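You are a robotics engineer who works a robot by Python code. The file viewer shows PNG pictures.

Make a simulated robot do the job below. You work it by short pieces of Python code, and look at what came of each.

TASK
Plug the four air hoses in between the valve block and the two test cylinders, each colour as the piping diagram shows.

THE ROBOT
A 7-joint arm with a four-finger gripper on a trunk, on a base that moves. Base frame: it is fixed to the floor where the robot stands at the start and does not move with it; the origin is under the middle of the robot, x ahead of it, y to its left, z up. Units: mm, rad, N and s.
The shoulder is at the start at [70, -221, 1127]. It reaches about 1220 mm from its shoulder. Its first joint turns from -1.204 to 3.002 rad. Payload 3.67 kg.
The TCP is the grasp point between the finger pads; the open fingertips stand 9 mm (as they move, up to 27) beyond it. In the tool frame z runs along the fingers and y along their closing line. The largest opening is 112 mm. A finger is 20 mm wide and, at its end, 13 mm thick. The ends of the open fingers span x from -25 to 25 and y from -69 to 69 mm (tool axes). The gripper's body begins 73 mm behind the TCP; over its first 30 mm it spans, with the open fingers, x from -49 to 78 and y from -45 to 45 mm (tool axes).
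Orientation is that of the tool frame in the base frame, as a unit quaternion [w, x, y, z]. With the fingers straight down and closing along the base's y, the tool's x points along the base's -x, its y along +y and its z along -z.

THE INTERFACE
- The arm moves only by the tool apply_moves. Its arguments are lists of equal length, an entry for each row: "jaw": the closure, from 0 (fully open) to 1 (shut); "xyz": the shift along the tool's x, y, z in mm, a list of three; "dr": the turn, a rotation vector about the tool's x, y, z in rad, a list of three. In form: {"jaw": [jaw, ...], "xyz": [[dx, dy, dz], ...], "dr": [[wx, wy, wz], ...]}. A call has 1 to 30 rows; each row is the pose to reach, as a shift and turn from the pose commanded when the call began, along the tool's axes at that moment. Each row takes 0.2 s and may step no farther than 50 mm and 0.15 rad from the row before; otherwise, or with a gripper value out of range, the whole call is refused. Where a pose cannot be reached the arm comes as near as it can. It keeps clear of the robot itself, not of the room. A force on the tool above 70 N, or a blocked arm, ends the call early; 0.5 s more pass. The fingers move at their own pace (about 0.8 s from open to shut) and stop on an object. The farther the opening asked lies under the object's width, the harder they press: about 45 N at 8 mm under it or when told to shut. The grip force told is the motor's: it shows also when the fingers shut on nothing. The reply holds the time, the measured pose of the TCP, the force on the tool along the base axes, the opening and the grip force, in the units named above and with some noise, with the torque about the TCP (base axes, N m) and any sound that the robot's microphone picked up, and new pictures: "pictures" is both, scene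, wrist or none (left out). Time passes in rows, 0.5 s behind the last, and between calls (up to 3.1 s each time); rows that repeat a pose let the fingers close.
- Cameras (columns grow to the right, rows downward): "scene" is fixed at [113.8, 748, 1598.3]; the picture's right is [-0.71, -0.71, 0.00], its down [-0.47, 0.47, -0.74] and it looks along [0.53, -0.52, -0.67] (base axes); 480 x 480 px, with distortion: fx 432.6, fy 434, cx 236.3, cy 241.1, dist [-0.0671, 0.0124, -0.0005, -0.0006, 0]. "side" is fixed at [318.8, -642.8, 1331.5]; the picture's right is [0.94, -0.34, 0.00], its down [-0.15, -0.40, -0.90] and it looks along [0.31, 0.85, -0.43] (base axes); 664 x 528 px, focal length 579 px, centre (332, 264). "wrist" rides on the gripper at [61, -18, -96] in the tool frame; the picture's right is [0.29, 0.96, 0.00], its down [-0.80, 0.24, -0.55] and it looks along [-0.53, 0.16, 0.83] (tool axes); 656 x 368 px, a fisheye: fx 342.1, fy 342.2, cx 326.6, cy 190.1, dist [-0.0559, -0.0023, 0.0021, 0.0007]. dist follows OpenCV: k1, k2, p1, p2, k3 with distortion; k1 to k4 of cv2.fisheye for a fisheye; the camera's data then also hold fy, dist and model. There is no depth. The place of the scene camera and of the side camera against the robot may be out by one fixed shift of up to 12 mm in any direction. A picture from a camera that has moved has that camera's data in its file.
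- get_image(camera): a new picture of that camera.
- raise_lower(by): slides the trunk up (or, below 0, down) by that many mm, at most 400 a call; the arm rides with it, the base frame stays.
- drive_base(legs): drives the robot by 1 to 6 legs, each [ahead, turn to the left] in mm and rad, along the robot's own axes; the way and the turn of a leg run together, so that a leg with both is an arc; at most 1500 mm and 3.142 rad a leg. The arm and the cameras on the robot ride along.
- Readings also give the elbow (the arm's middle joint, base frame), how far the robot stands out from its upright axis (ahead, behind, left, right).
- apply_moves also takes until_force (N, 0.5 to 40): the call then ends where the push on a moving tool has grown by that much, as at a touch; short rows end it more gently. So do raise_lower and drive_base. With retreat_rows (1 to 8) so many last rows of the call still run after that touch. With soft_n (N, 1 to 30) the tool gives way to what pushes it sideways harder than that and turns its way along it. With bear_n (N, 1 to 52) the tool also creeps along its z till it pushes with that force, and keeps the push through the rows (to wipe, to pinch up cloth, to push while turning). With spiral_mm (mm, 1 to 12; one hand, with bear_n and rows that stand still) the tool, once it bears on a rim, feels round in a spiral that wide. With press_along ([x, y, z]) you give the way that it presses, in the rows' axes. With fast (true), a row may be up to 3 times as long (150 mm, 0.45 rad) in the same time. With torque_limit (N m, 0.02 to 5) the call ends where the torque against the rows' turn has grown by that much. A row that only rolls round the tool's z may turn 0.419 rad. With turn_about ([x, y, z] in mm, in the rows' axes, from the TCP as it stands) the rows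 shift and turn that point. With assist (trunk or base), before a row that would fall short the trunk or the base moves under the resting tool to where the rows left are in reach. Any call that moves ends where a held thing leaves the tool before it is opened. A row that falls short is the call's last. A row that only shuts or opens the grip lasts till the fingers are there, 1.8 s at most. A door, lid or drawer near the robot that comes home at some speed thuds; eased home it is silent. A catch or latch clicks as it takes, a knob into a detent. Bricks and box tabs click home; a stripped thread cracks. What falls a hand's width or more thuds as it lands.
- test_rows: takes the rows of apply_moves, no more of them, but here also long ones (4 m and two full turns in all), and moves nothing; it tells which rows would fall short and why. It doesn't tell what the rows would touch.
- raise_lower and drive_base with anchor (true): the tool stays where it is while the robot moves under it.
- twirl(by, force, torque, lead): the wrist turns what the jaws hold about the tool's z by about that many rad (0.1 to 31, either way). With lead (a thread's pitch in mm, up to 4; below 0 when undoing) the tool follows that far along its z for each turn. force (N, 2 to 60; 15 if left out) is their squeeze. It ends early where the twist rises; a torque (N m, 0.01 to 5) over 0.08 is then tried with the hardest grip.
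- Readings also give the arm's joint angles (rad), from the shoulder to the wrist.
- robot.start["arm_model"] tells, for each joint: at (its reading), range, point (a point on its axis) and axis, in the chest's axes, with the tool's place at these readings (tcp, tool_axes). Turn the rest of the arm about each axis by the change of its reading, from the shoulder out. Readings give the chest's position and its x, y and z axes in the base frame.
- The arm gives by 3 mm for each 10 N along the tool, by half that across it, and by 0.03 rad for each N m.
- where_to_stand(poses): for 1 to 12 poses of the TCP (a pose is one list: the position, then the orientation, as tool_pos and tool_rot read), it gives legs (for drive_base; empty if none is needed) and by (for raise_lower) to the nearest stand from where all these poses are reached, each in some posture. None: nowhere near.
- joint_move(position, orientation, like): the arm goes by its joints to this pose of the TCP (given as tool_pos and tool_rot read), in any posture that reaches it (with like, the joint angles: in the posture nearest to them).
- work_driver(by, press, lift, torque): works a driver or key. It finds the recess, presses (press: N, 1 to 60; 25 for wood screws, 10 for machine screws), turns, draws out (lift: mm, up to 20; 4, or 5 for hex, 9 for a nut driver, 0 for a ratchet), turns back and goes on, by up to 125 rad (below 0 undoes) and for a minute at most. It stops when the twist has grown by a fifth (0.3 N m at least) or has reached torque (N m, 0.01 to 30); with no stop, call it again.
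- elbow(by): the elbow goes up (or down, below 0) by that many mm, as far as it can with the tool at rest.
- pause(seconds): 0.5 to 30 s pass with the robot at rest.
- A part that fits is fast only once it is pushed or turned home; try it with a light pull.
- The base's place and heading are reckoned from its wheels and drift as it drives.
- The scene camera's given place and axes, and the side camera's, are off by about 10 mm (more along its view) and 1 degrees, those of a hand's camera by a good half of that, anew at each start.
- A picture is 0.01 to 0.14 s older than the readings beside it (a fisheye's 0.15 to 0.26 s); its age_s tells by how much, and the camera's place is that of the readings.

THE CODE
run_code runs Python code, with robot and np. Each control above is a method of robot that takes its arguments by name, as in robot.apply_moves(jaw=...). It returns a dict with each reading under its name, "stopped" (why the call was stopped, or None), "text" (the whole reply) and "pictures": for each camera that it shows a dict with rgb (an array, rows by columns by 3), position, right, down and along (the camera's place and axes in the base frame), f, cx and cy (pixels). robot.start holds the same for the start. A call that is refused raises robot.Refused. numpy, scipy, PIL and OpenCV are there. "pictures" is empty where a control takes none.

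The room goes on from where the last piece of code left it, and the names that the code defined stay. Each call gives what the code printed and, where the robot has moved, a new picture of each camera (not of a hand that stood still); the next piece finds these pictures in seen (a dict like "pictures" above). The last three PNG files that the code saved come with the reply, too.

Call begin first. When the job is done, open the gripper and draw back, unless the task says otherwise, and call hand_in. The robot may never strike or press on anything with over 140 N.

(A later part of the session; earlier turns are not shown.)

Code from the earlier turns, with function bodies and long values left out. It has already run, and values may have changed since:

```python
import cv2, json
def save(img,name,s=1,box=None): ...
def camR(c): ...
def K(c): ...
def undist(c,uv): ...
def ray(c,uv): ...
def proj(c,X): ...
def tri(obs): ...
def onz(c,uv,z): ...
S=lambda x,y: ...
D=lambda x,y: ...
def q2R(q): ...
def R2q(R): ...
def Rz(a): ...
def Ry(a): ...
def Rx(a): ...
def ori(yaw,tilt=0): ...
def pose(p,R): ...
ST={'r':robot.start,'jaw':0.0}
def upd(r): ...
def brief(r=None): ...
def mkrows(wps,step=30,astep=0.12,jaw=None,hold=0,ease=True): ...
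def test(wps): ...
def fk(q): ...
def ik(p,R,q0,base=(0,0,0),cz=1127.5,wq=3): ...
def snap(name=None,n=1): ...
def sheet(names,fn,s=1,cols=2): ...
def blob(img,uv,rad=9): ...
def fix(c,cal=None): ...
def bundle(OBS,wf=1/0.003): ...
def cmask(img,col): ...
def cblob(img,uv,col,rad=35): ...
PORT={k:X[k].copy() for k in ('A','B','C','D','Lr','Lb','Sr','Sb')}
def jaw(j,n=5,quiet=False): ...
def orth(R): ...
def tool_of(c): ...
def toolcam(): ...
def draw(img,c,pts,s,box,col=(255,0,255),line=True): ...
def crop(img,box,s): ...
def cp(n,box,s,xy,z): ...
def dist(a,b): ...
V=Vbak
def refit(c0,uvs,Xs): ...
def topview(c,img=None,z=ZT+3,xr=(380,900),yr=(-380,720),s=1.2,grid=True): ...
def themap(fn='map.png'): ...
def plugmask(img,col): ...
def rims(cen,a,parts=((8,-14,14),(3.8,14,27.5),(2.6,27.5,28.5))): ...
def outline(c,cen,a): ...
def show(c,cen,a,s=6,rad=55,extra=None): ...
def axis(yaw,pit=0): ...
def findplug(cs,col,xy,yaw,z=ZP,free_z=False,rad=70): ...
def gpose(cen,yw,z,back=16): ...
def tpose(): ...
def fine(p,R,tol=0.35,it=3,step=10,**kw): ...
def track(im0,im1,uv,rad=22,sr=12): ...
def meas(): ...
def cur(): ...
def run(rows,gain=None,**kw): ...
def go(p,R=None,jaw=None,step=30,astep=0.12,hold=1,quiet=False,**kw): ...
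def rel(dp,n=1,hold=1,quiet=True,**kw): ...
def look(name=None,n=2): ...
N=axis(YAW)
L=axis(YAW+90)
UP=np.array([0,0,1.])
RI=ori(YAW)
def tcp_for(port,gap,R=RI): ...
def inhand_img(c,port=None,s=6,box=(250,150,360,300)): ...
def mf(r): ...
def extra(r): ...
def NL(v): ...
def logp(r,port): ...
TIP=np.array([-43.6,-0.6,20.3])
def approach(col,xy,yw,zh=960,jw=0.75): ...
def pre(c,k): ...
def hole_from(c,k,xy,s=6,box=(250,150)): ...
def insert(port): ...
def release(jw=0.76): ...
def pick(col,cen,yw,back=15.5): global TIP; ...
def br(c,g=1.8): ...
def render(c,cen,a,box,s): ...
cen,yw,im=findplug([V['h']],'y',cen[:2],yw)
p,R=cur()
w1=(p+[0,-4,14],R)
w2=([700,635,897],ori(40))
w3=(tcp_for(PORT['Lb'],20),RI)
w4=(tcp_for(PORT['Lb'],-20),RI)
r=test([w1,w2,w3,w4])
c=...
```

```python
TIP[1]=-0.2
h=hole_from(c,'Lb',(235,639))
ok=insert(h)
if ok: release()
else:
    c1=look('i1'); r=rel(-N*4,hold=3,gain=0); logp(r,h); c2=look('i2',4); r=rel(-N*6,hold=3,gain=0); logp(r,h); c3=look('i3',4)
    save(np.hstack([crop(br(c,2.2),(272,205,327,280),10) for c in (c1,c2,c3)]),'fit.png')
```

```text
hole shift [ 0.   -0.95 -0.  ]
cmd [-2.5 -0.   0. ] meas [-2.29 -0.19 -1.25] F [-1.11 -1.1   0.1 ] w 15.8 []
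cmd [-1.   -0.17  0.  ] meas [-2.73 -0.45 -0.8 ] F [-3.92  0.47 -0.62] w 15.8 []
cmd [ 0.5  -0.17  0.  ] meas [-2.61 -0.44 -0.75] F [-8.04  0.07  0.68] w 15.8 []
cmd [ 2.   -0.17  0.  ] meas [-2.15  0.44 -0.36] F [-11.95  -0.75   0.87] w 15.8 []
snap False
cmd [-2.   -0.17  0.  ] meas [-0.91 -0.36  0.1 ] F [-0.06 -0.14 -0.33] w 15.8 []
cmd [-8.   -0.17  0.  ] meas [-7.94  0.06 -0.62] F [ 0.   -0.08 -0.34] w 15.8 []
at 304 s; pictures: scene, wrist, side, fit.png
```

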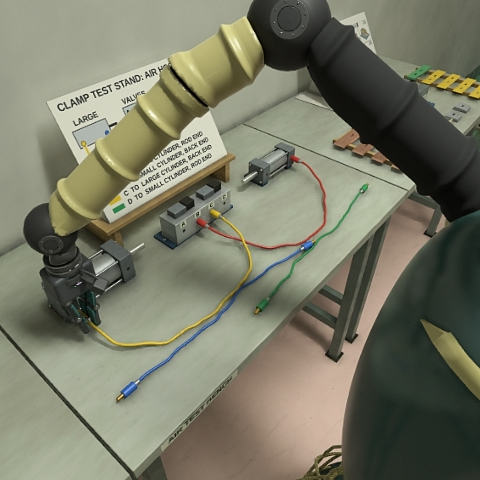

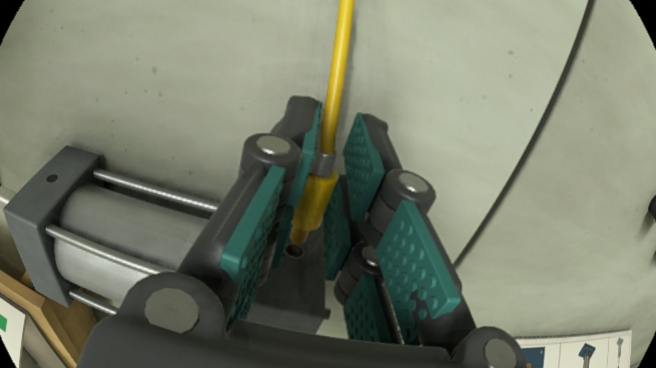

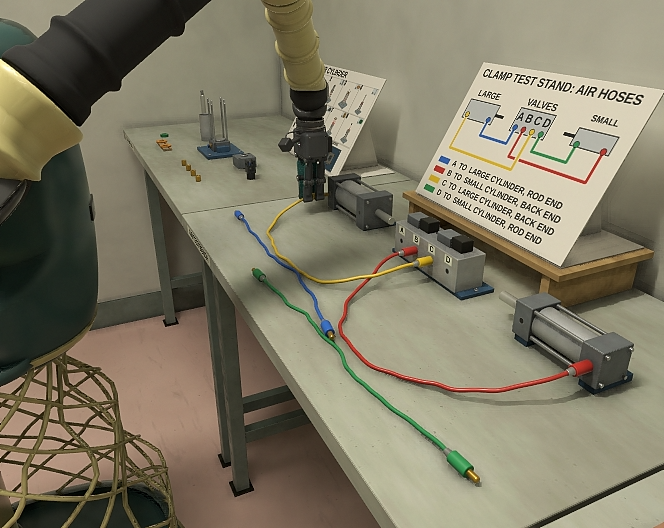

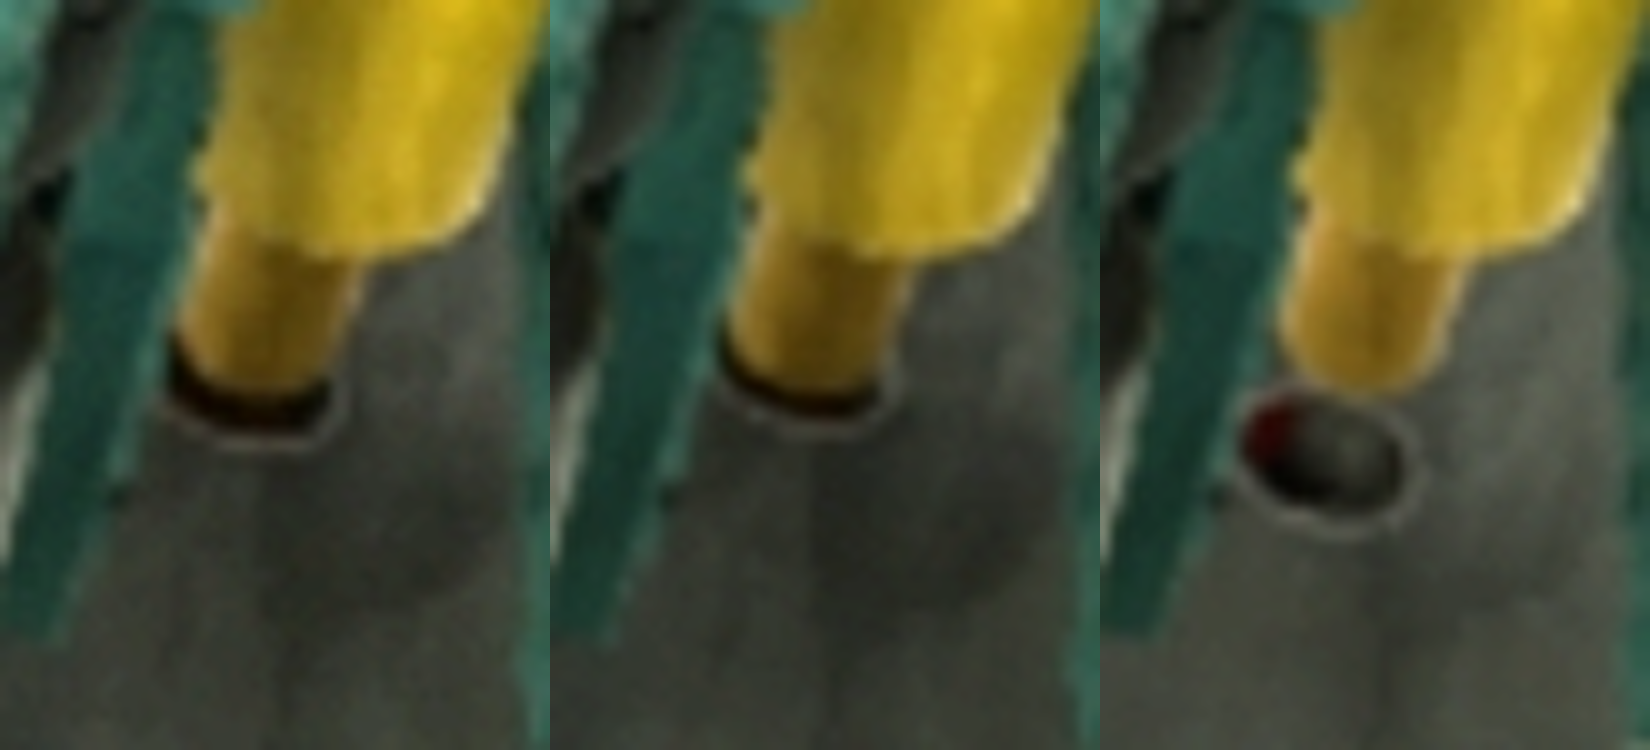

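```python
h2=h-N*2.2+UP*2.2-0.15*L
def tryins(h):
    ok=insert(h)
    if ok: release()
    else:
        c1=look('i1'); r=rel(-N*4,hold=3,gain=0); logp(r,h); c2=look('i2',4); r=rel(-N*6,hold=3,gain=0); logp(r,h); c3=look('i3',4)
        save(np.hstack([crop(br(c,2.0),(272,205,327,280),10) for c in (c1,c2,c3)]),'fit.png')
    return ok
tryins(h2); print(h2); themap()
```

```text
cmd [-2.5 -0.   0. ] meas [-3.27 -0.84 -0.42] F [ 0.08 -0.21 -0.2 ] w 15.8 []
cmd [-1. -0.  0.] meas [-1.02  0.34 -0.05] F [-0.22 -0.05 -0.16] w 15.8 []
cmd [ 0.5 -0.   0. ] meas [ 0.7   0.16 -0.1 ] F [-0.48 -0.13 -0.29] w 15.8 []
cmd [ 2. -0.  0.] meas [ 2.35 -0.84 -0.83] F [-0.45  0.59 -0.97] w 15.8 []
cmd [ 3.5  -0.   -0.15] meas [ 3.2   0.91 -0.68] F [-1.89  0.6  -2.1 ] w 15.8 []
cmd [ 5.   -0.   -0.46] meas [ 3.9   0.77 -0.84] F [-3.67  0.32 -0.25] w 15.8 []
cmd [ 6.5  -0.   -0.46] meas [ 5.7  -0.27 -0.53] F [-3.33  0.06 -0.89] w 15.8 []
cmd [ 8.   -0.   -0.46] meas [ 7.07  0.33 -1.1 ] F [-3.8   0.16 -0.66] w 15.8 []
cmd [ 9.5  -0.   -0.46] meas [ 8.09  0.04 -1.19] F [-6.19 -1.29 -0.13] w 15.8 []
cmd [11.   -0.19 -0.46] meas [ 8.34 -0.03 -0.83] F [-8.34 -0.65 -0.16] w 15.8 []
cmd [12.5  -0.19 -0.46] meas [ 8.55  0.98 -0.89] F [-11.58  -1.97   0.23] w 15.8 []
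cmd [14.   -0.49 -0.46] meas [ 9.93 -0.15 -0.08] F [-12.16  -0.85   0.9 ] w 15.8 []
cmd [15.5  -0.49 -0.46] meas [12.18  0.01 -0.53] F [-10.08  -0.77   0.72] w 15.8 ['heard: snap']
cmd [17.   -0.49 -0.46] meas [13.73 -0.19 -1.03] F [-9.66 -0.99  0.57] w 15.8 []
cmd [18.5  -0.64 -0.46] meas [14.07 -0.19 -1.02] F [-13.26  -0.57   0.66] w 15.8 []
cmd [20.   -0.64 -0.46] meas [13.62  0.15 -0.44] F [-17.13  -1.05   0.81] w 15.8 []
snap True
cmd [14.86 -0.64 -0.46] meas [13.59 -0.15 -1.37] F [-5.54  0.3   0.2 ] w 15.8 []
cmd [13.66 -0.64 -0.46] meas [13.24 -0.52 -1.28] F [ 1.07  1.53 -0.59] w 15.8 []
cmd [12.46 -0.64 -0.46] meas [13.26 -0.51 -1.31] F [ 1.01  2.25 -0.05] w 15.8 []
cmd [11.26 -0.64 -0.46] meas [13.28 -0.59 -1.34] F [ 5.94  2.85 -2.02] w 15.8 []
cmd [13.52 -0.07 -0.86] meas [12.89  0.97 -1.57] F [-0.02 -0.41  0.52] w 15.8 []
holds True
t 325.9 p [731.  595.6 978.7] yaw/tilt/roll [ 5.5   0.11 -0.12] F [-0.9  0.8 -0.4] T [-0.01  0.01 -0.05] w 27.1 ff 0.0 stop None
    ['mean force: [0.35, -0.11, -0.23]']
[762.27 599.33 891.5 ]
at 326 s; pictures: scene, wrist, side, a.png, map.png
```

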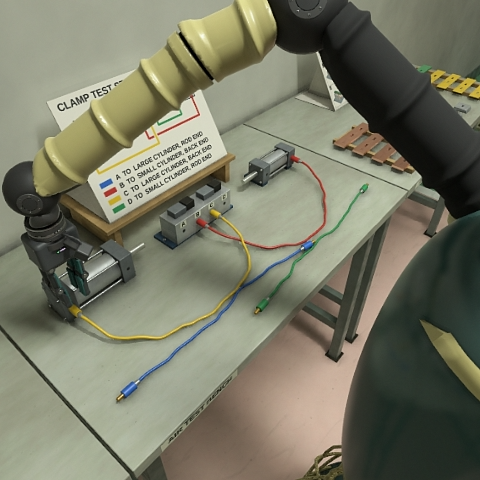

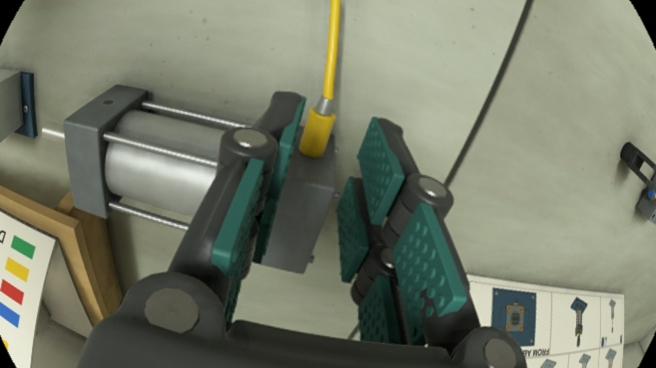

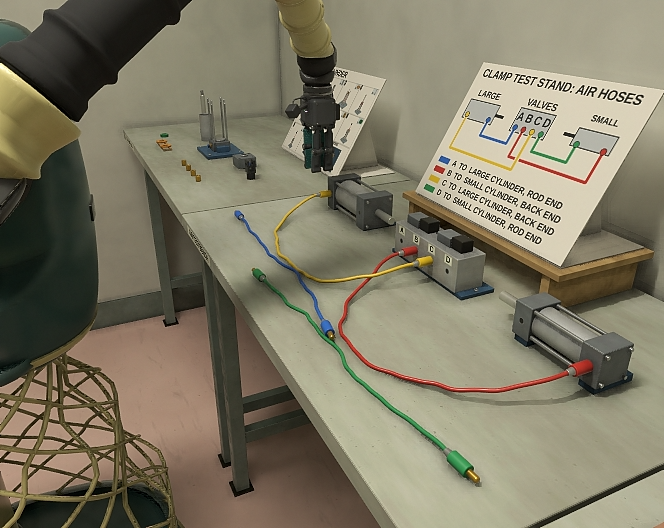

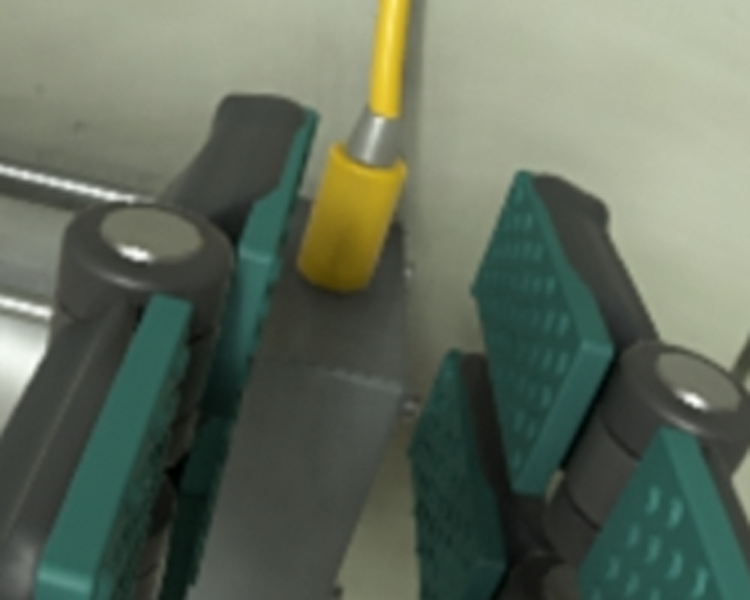

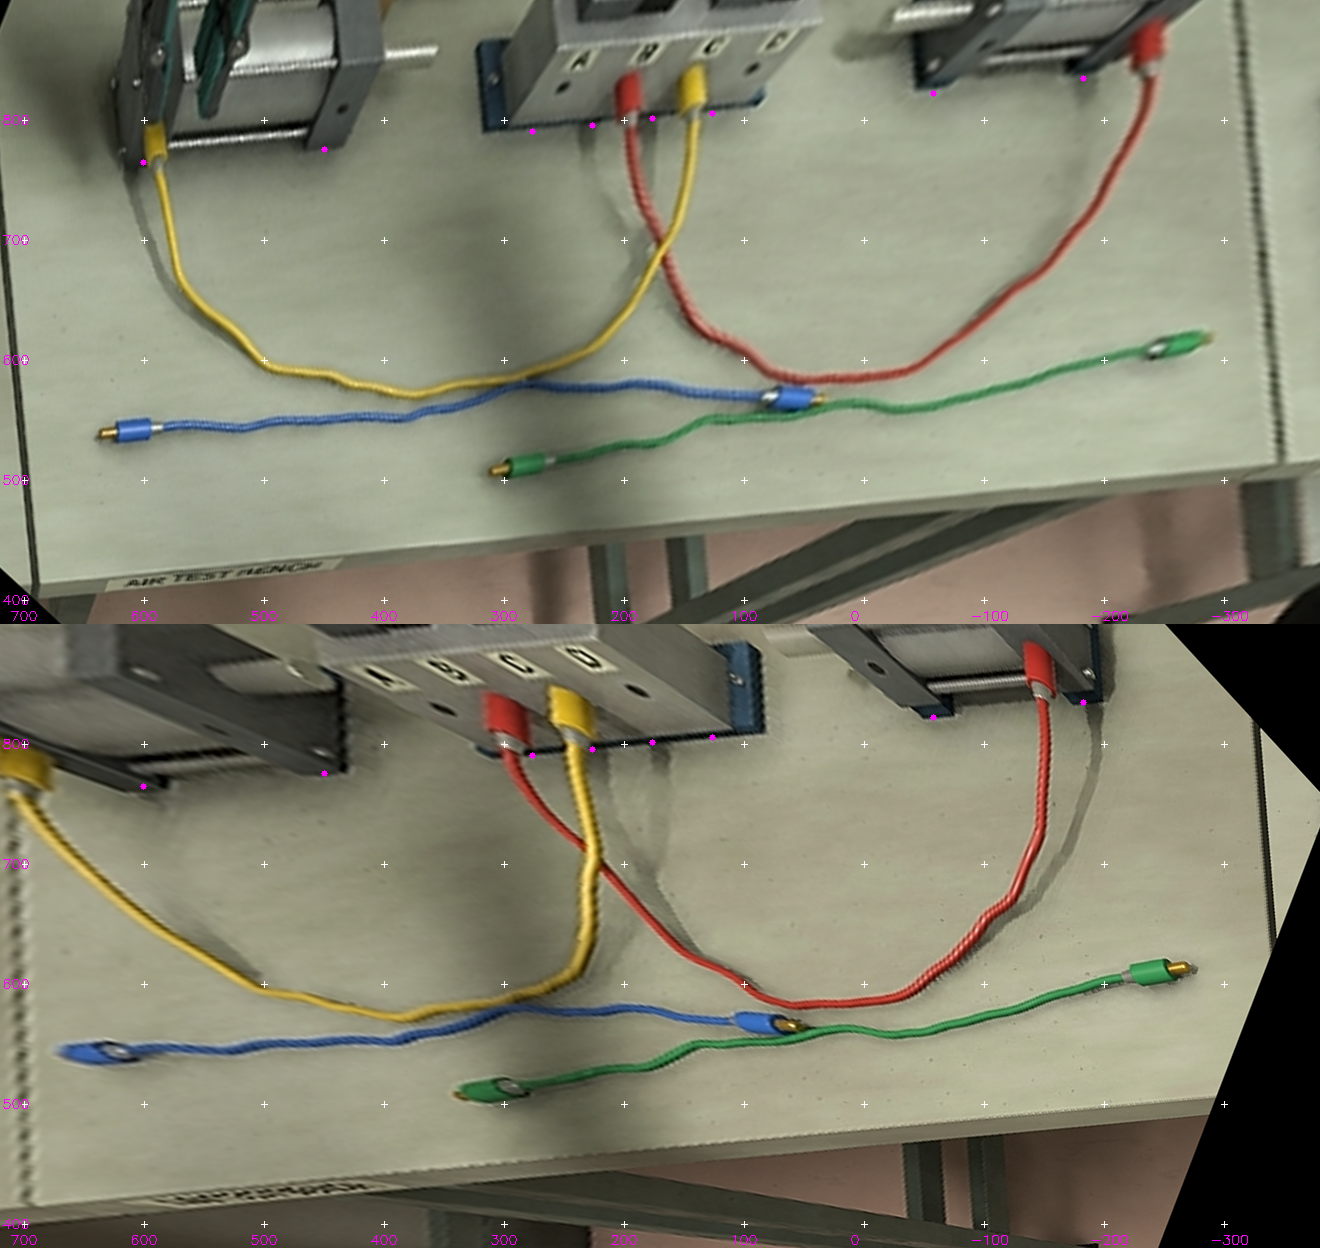

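```python
PORT['Lb']=h2.copy(); PORT['Lr'][2]=890.8; PORT['A'][2]=890.5
test([([680,594,985],ori(30)),([543,594,985],ori(95)),([543,594,878],ori(95)),([535,690,900],ori(95))])
go([680,594,985],ori(30),quiet=True)
cen,yw=approach('b',(541,608),95,985); print(ST['r']['joint angles'])
```

```text
every row is in reach
plug b [540.82 609.75 859.5 ] yaw 95.8 score 0.71
[2.21, -0.145, 1.08, 1.866, -0.997, -0.923, -0.03]
at 331 s; pictures: scene, wrist, side, fit.png
```

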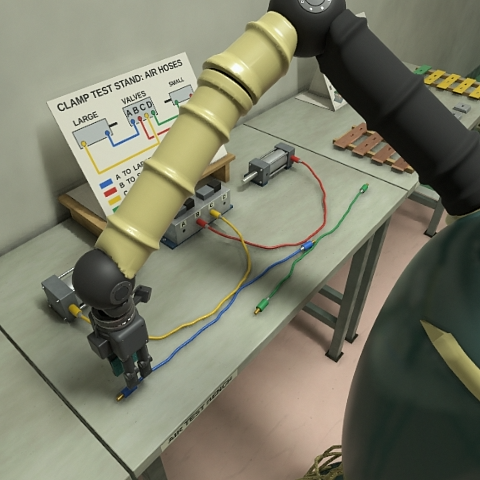

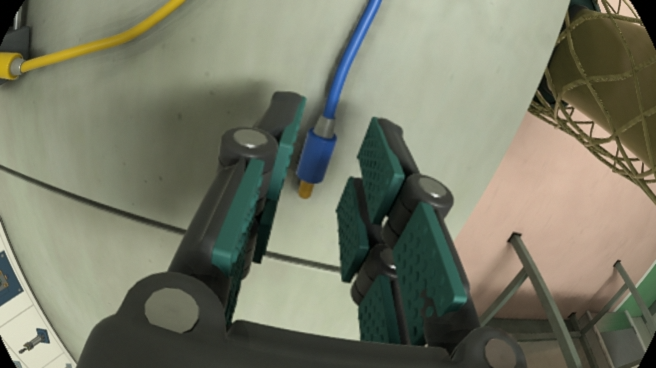

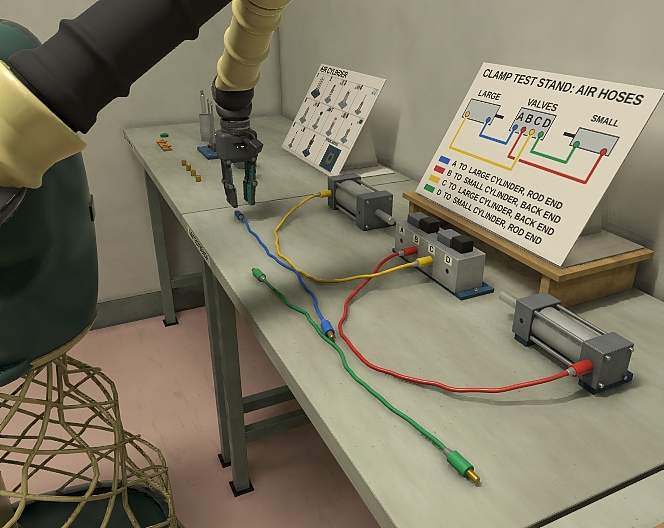

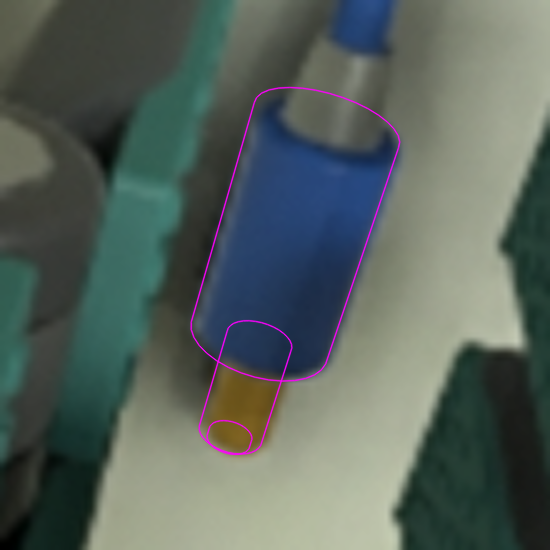

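```python
if pick('b',cen,yw):
    p,R=cur(); go(p+[0,2,20],R,step=10,quiet=True); r=test([([535,705,905],R)])
    if 'every row' in r['text']: go([535,705,905],R,step=12)
    c=look(); themap()
print(TIP)
```

```text
plug b [540.82 609.75 859.5 ] yaw 96.2 score 0.79
touch at 876.8 [-0.21  0.02  3.04]
plug b [539.76 610.68 858.1 ] yaw 96.1 score 0.81
in tool [-16.5    0.94  20.19]
plug b [539.54 610.76 858.1 ] yaw 95.6 score 0.83
in tool [-15.6    0.22  20.2 ]
t 343.1 p [541.8 593.8 877.6] yaw/tilt/roll [96.08 -0.16  0.01] F [ 0.1  0.1 -0.5] T [0.   0.   0.01] w 15.7 ff 44.8 stop None
    ['mean force: [-0.31, 0.1, -0.05]', "joints allow a turn about the tool's z of: [1.047, -3.142]"]
every row is in reach
t 347.1 p [533.6 706.8 904.6] yaw/tilt/roll [96.08 -0.16  0.01] F [ 0.3  0.1 -0.9] T [ 0.03 -0.01  0.03] w 15.7 ff 44.7 stop None
    ["joints allow a turn about the tool's z of: [0.175, -3.142]"]
[-44.1  -0.6  20.2]
at 348 s; pictures: scene, wrist, side, fit.png, map.png
```

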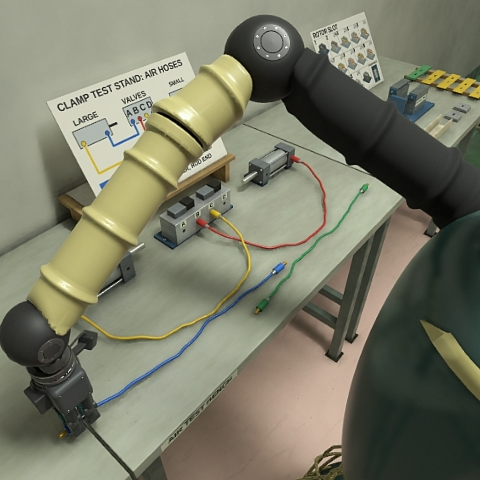

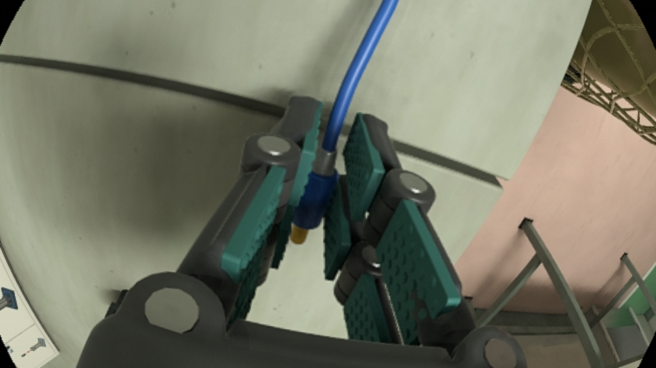

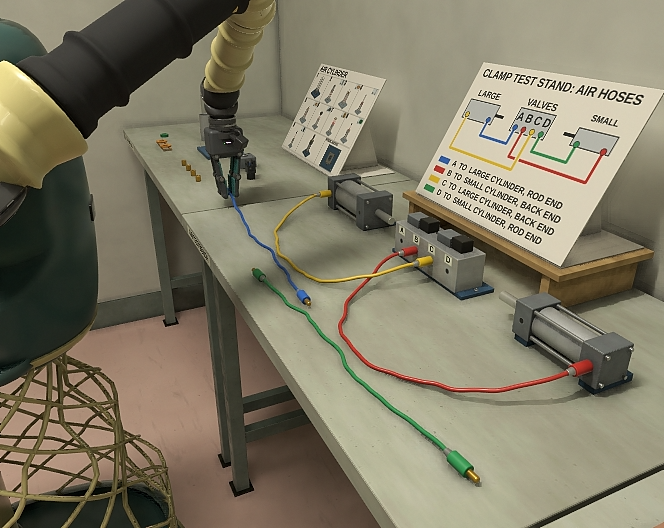

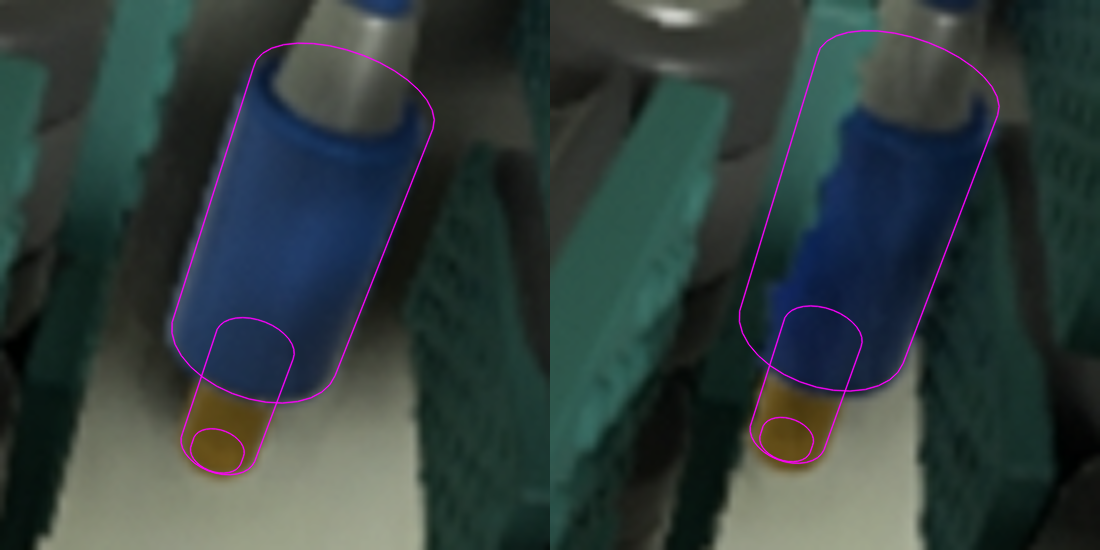

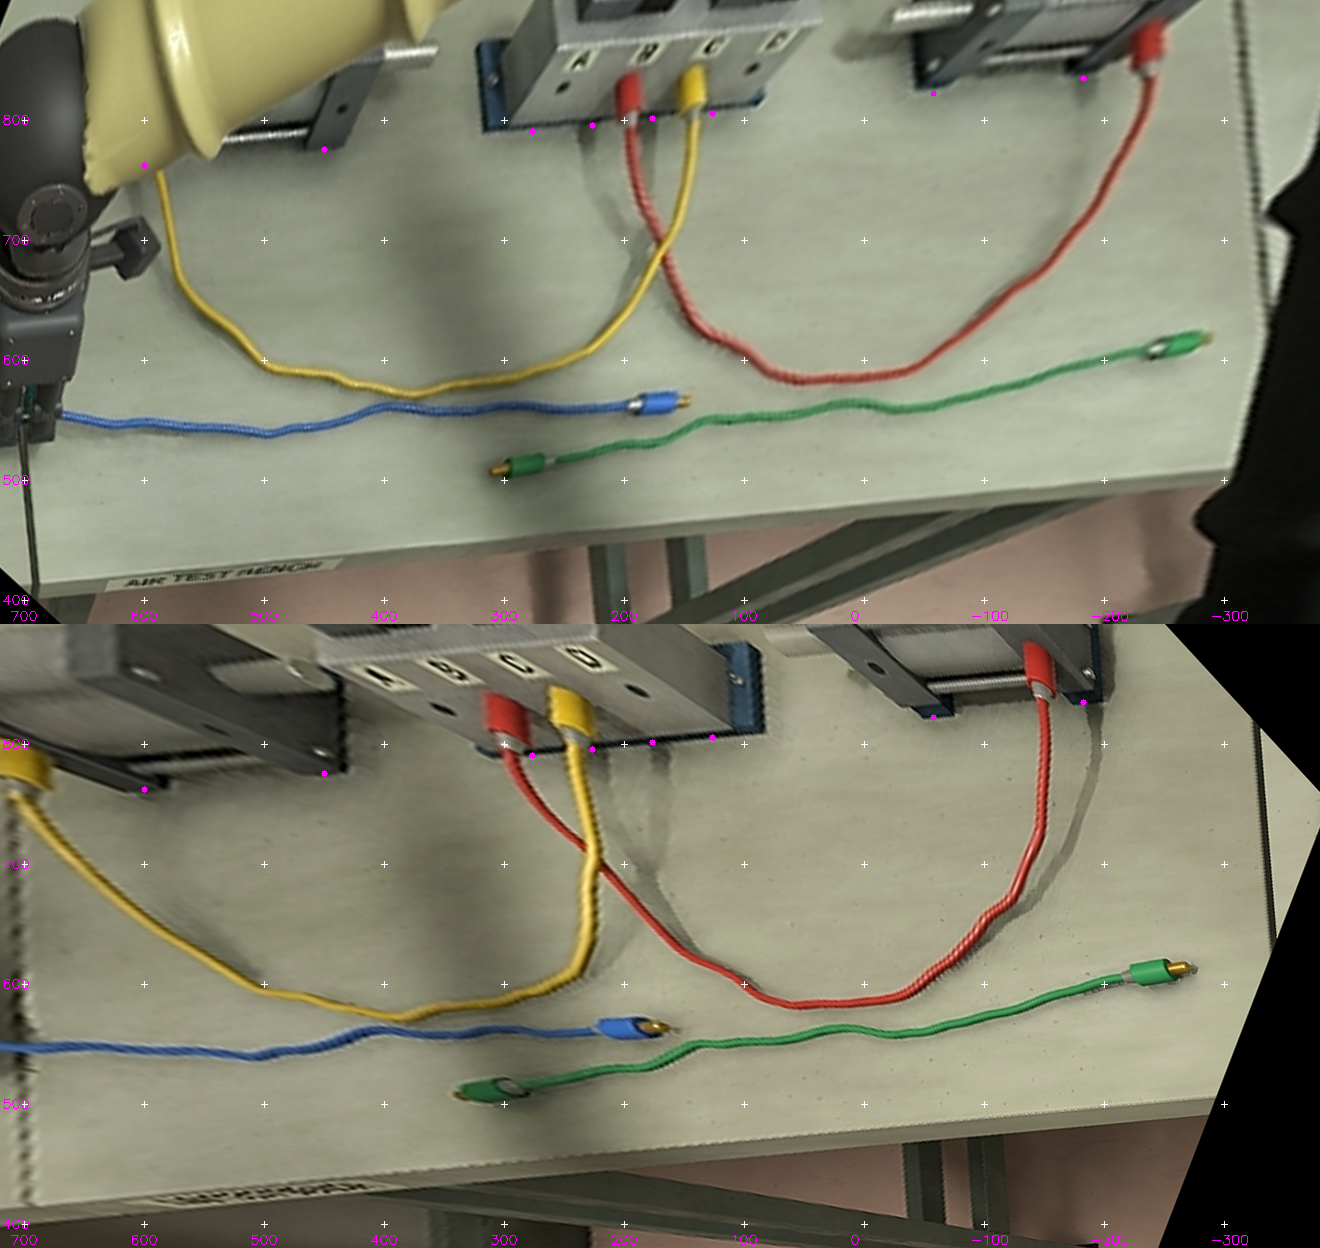

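```python
TIP=np.array([-44.7,-0.3,20.2])
w1=([570,680,980],ori(80)); w2=([650,600,1010],ori(30)); w3=([690,510,980],ori(0))
r=test([w1,w2,w3])
if 'every row' in r['text']:
    go(*w1,step=15,quiet=True); go(*w2,step=15,quiet=True); themap('m0.png'); go(*w3,step=15); c=look(); themap()
```

```text
every row is in reach
t 353.2 p [690.2 510.6 980.1] yaw/tilt/roll [0.11 0.11 0.34] F [-0.2  0.8 -0.2] T [ 0.03 -0.01 -0.02] w 15.7 ff 45.0 stop None
    ["joints allow a turn about the tool's z of: [0.698, -4.538]"]
at 354 s; pictures: scene, wrist, side, m0.png, map.png
```

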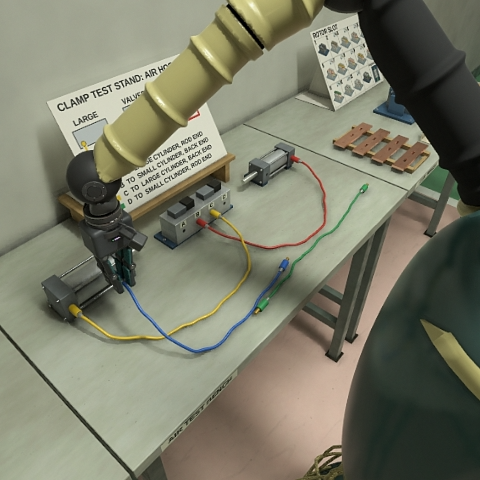

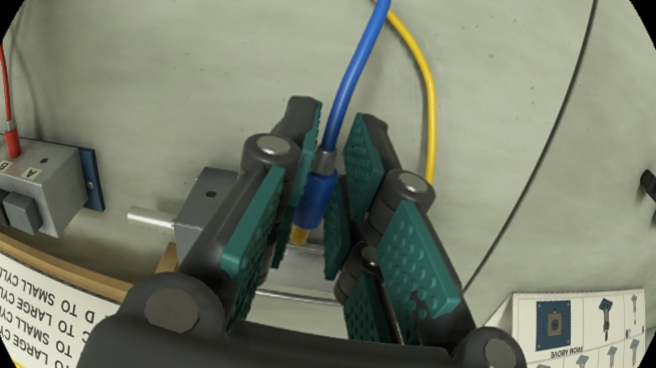

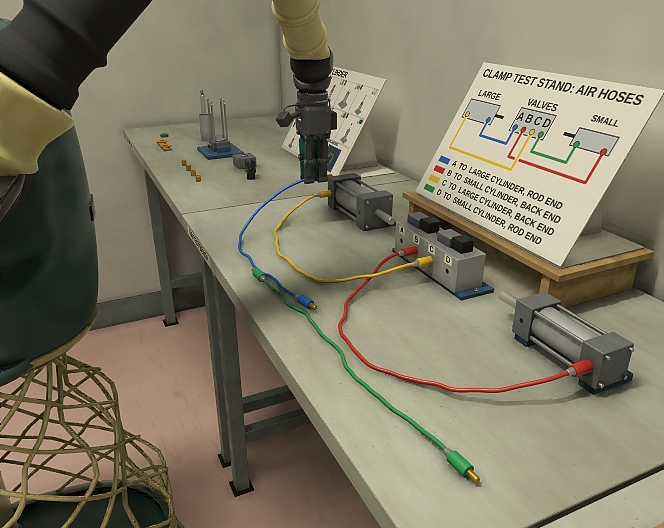

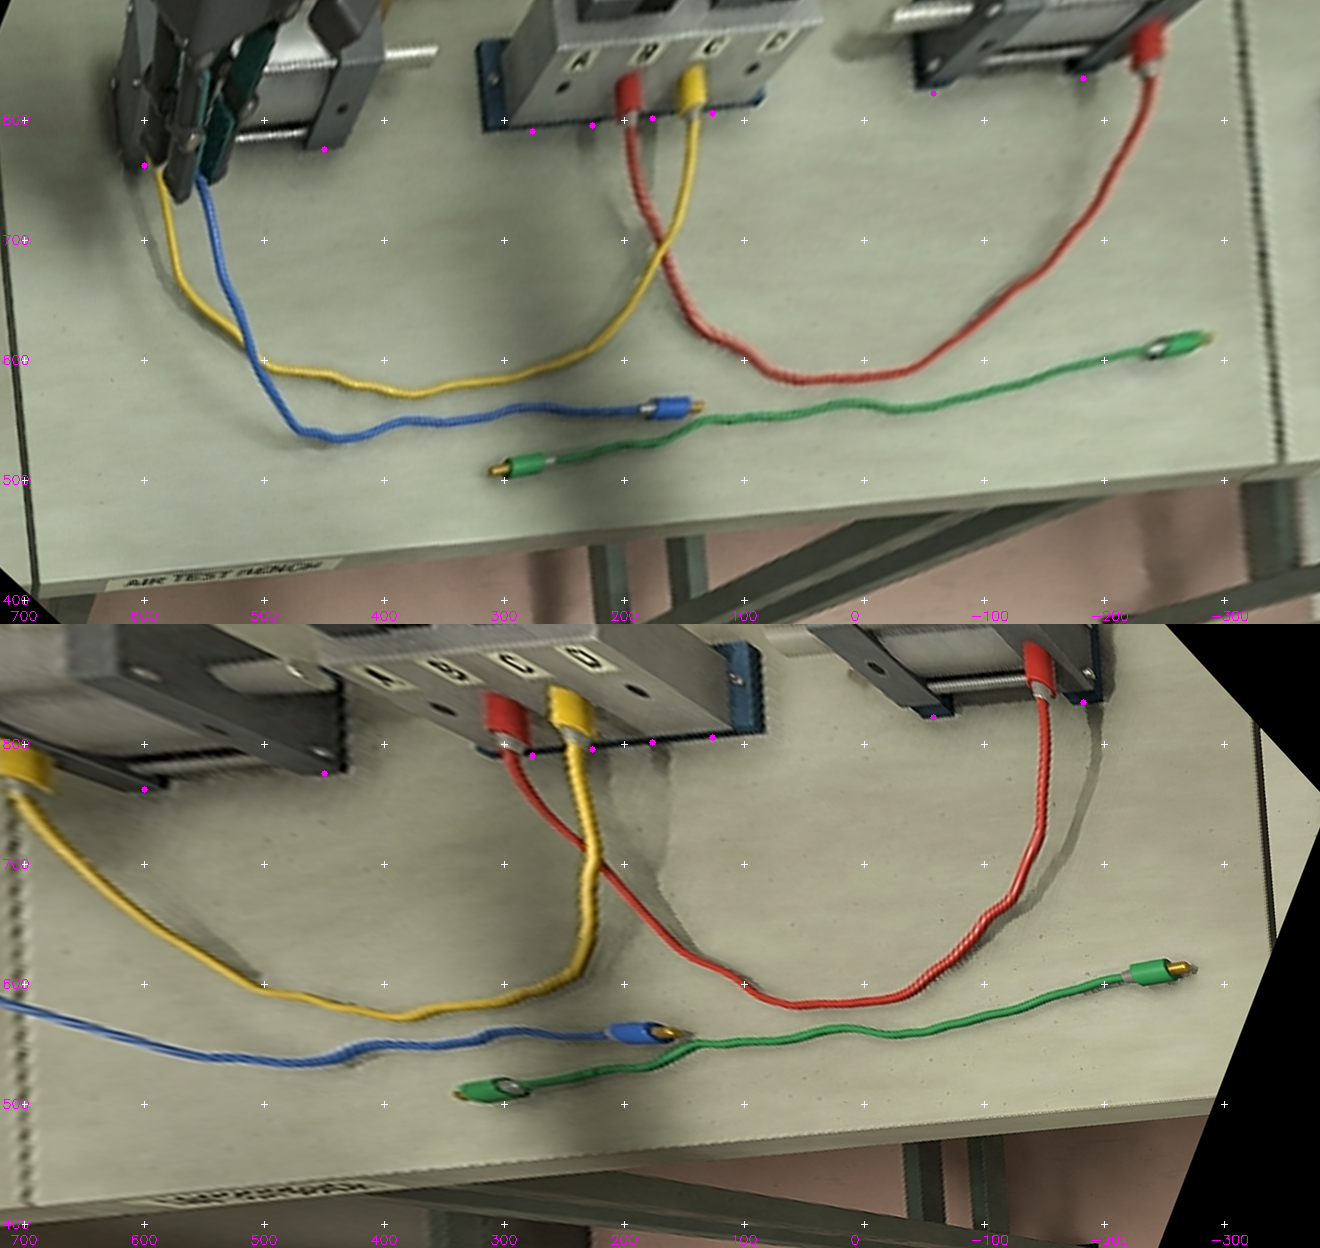

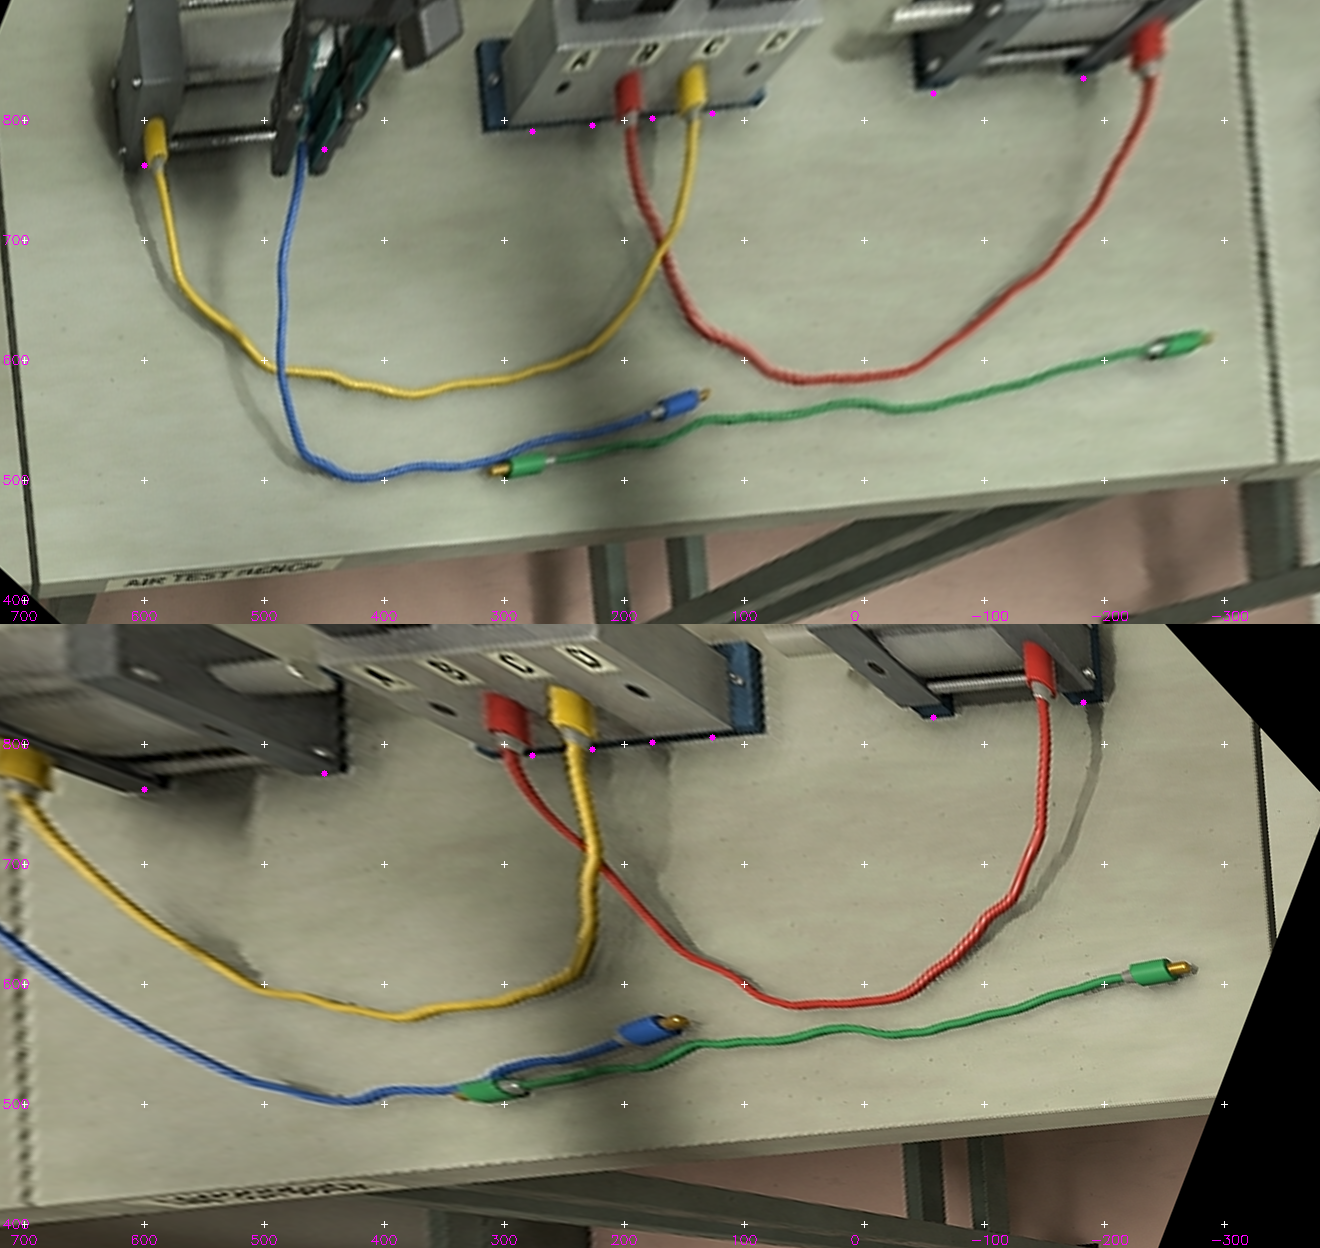

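```python
t=tcp_for(PORT['Lr'],12)
go([t[0],480,965],RI,step=12,quiet=True); go([t[0],t[1],940],RI,step=10,quiet=True)
go(t,RI,step=8); c=look('i0'); themap(); pre(c,'Lr')
```

```text
t 358.3 p [718.2 443.6 911.7] yaw/tilt/roll [ 5.27  0.22 -0.13] F [ 0.   0.9 -0.9] T [ 0.   -0.02 -0.01] w 15.7 ff 44.6 stop None
    ["joints allow a turn about the tool's z of: [1.222, -4.189]"]
at 359 s; pictures: scene, wrist, side, map.png, fit.png
```

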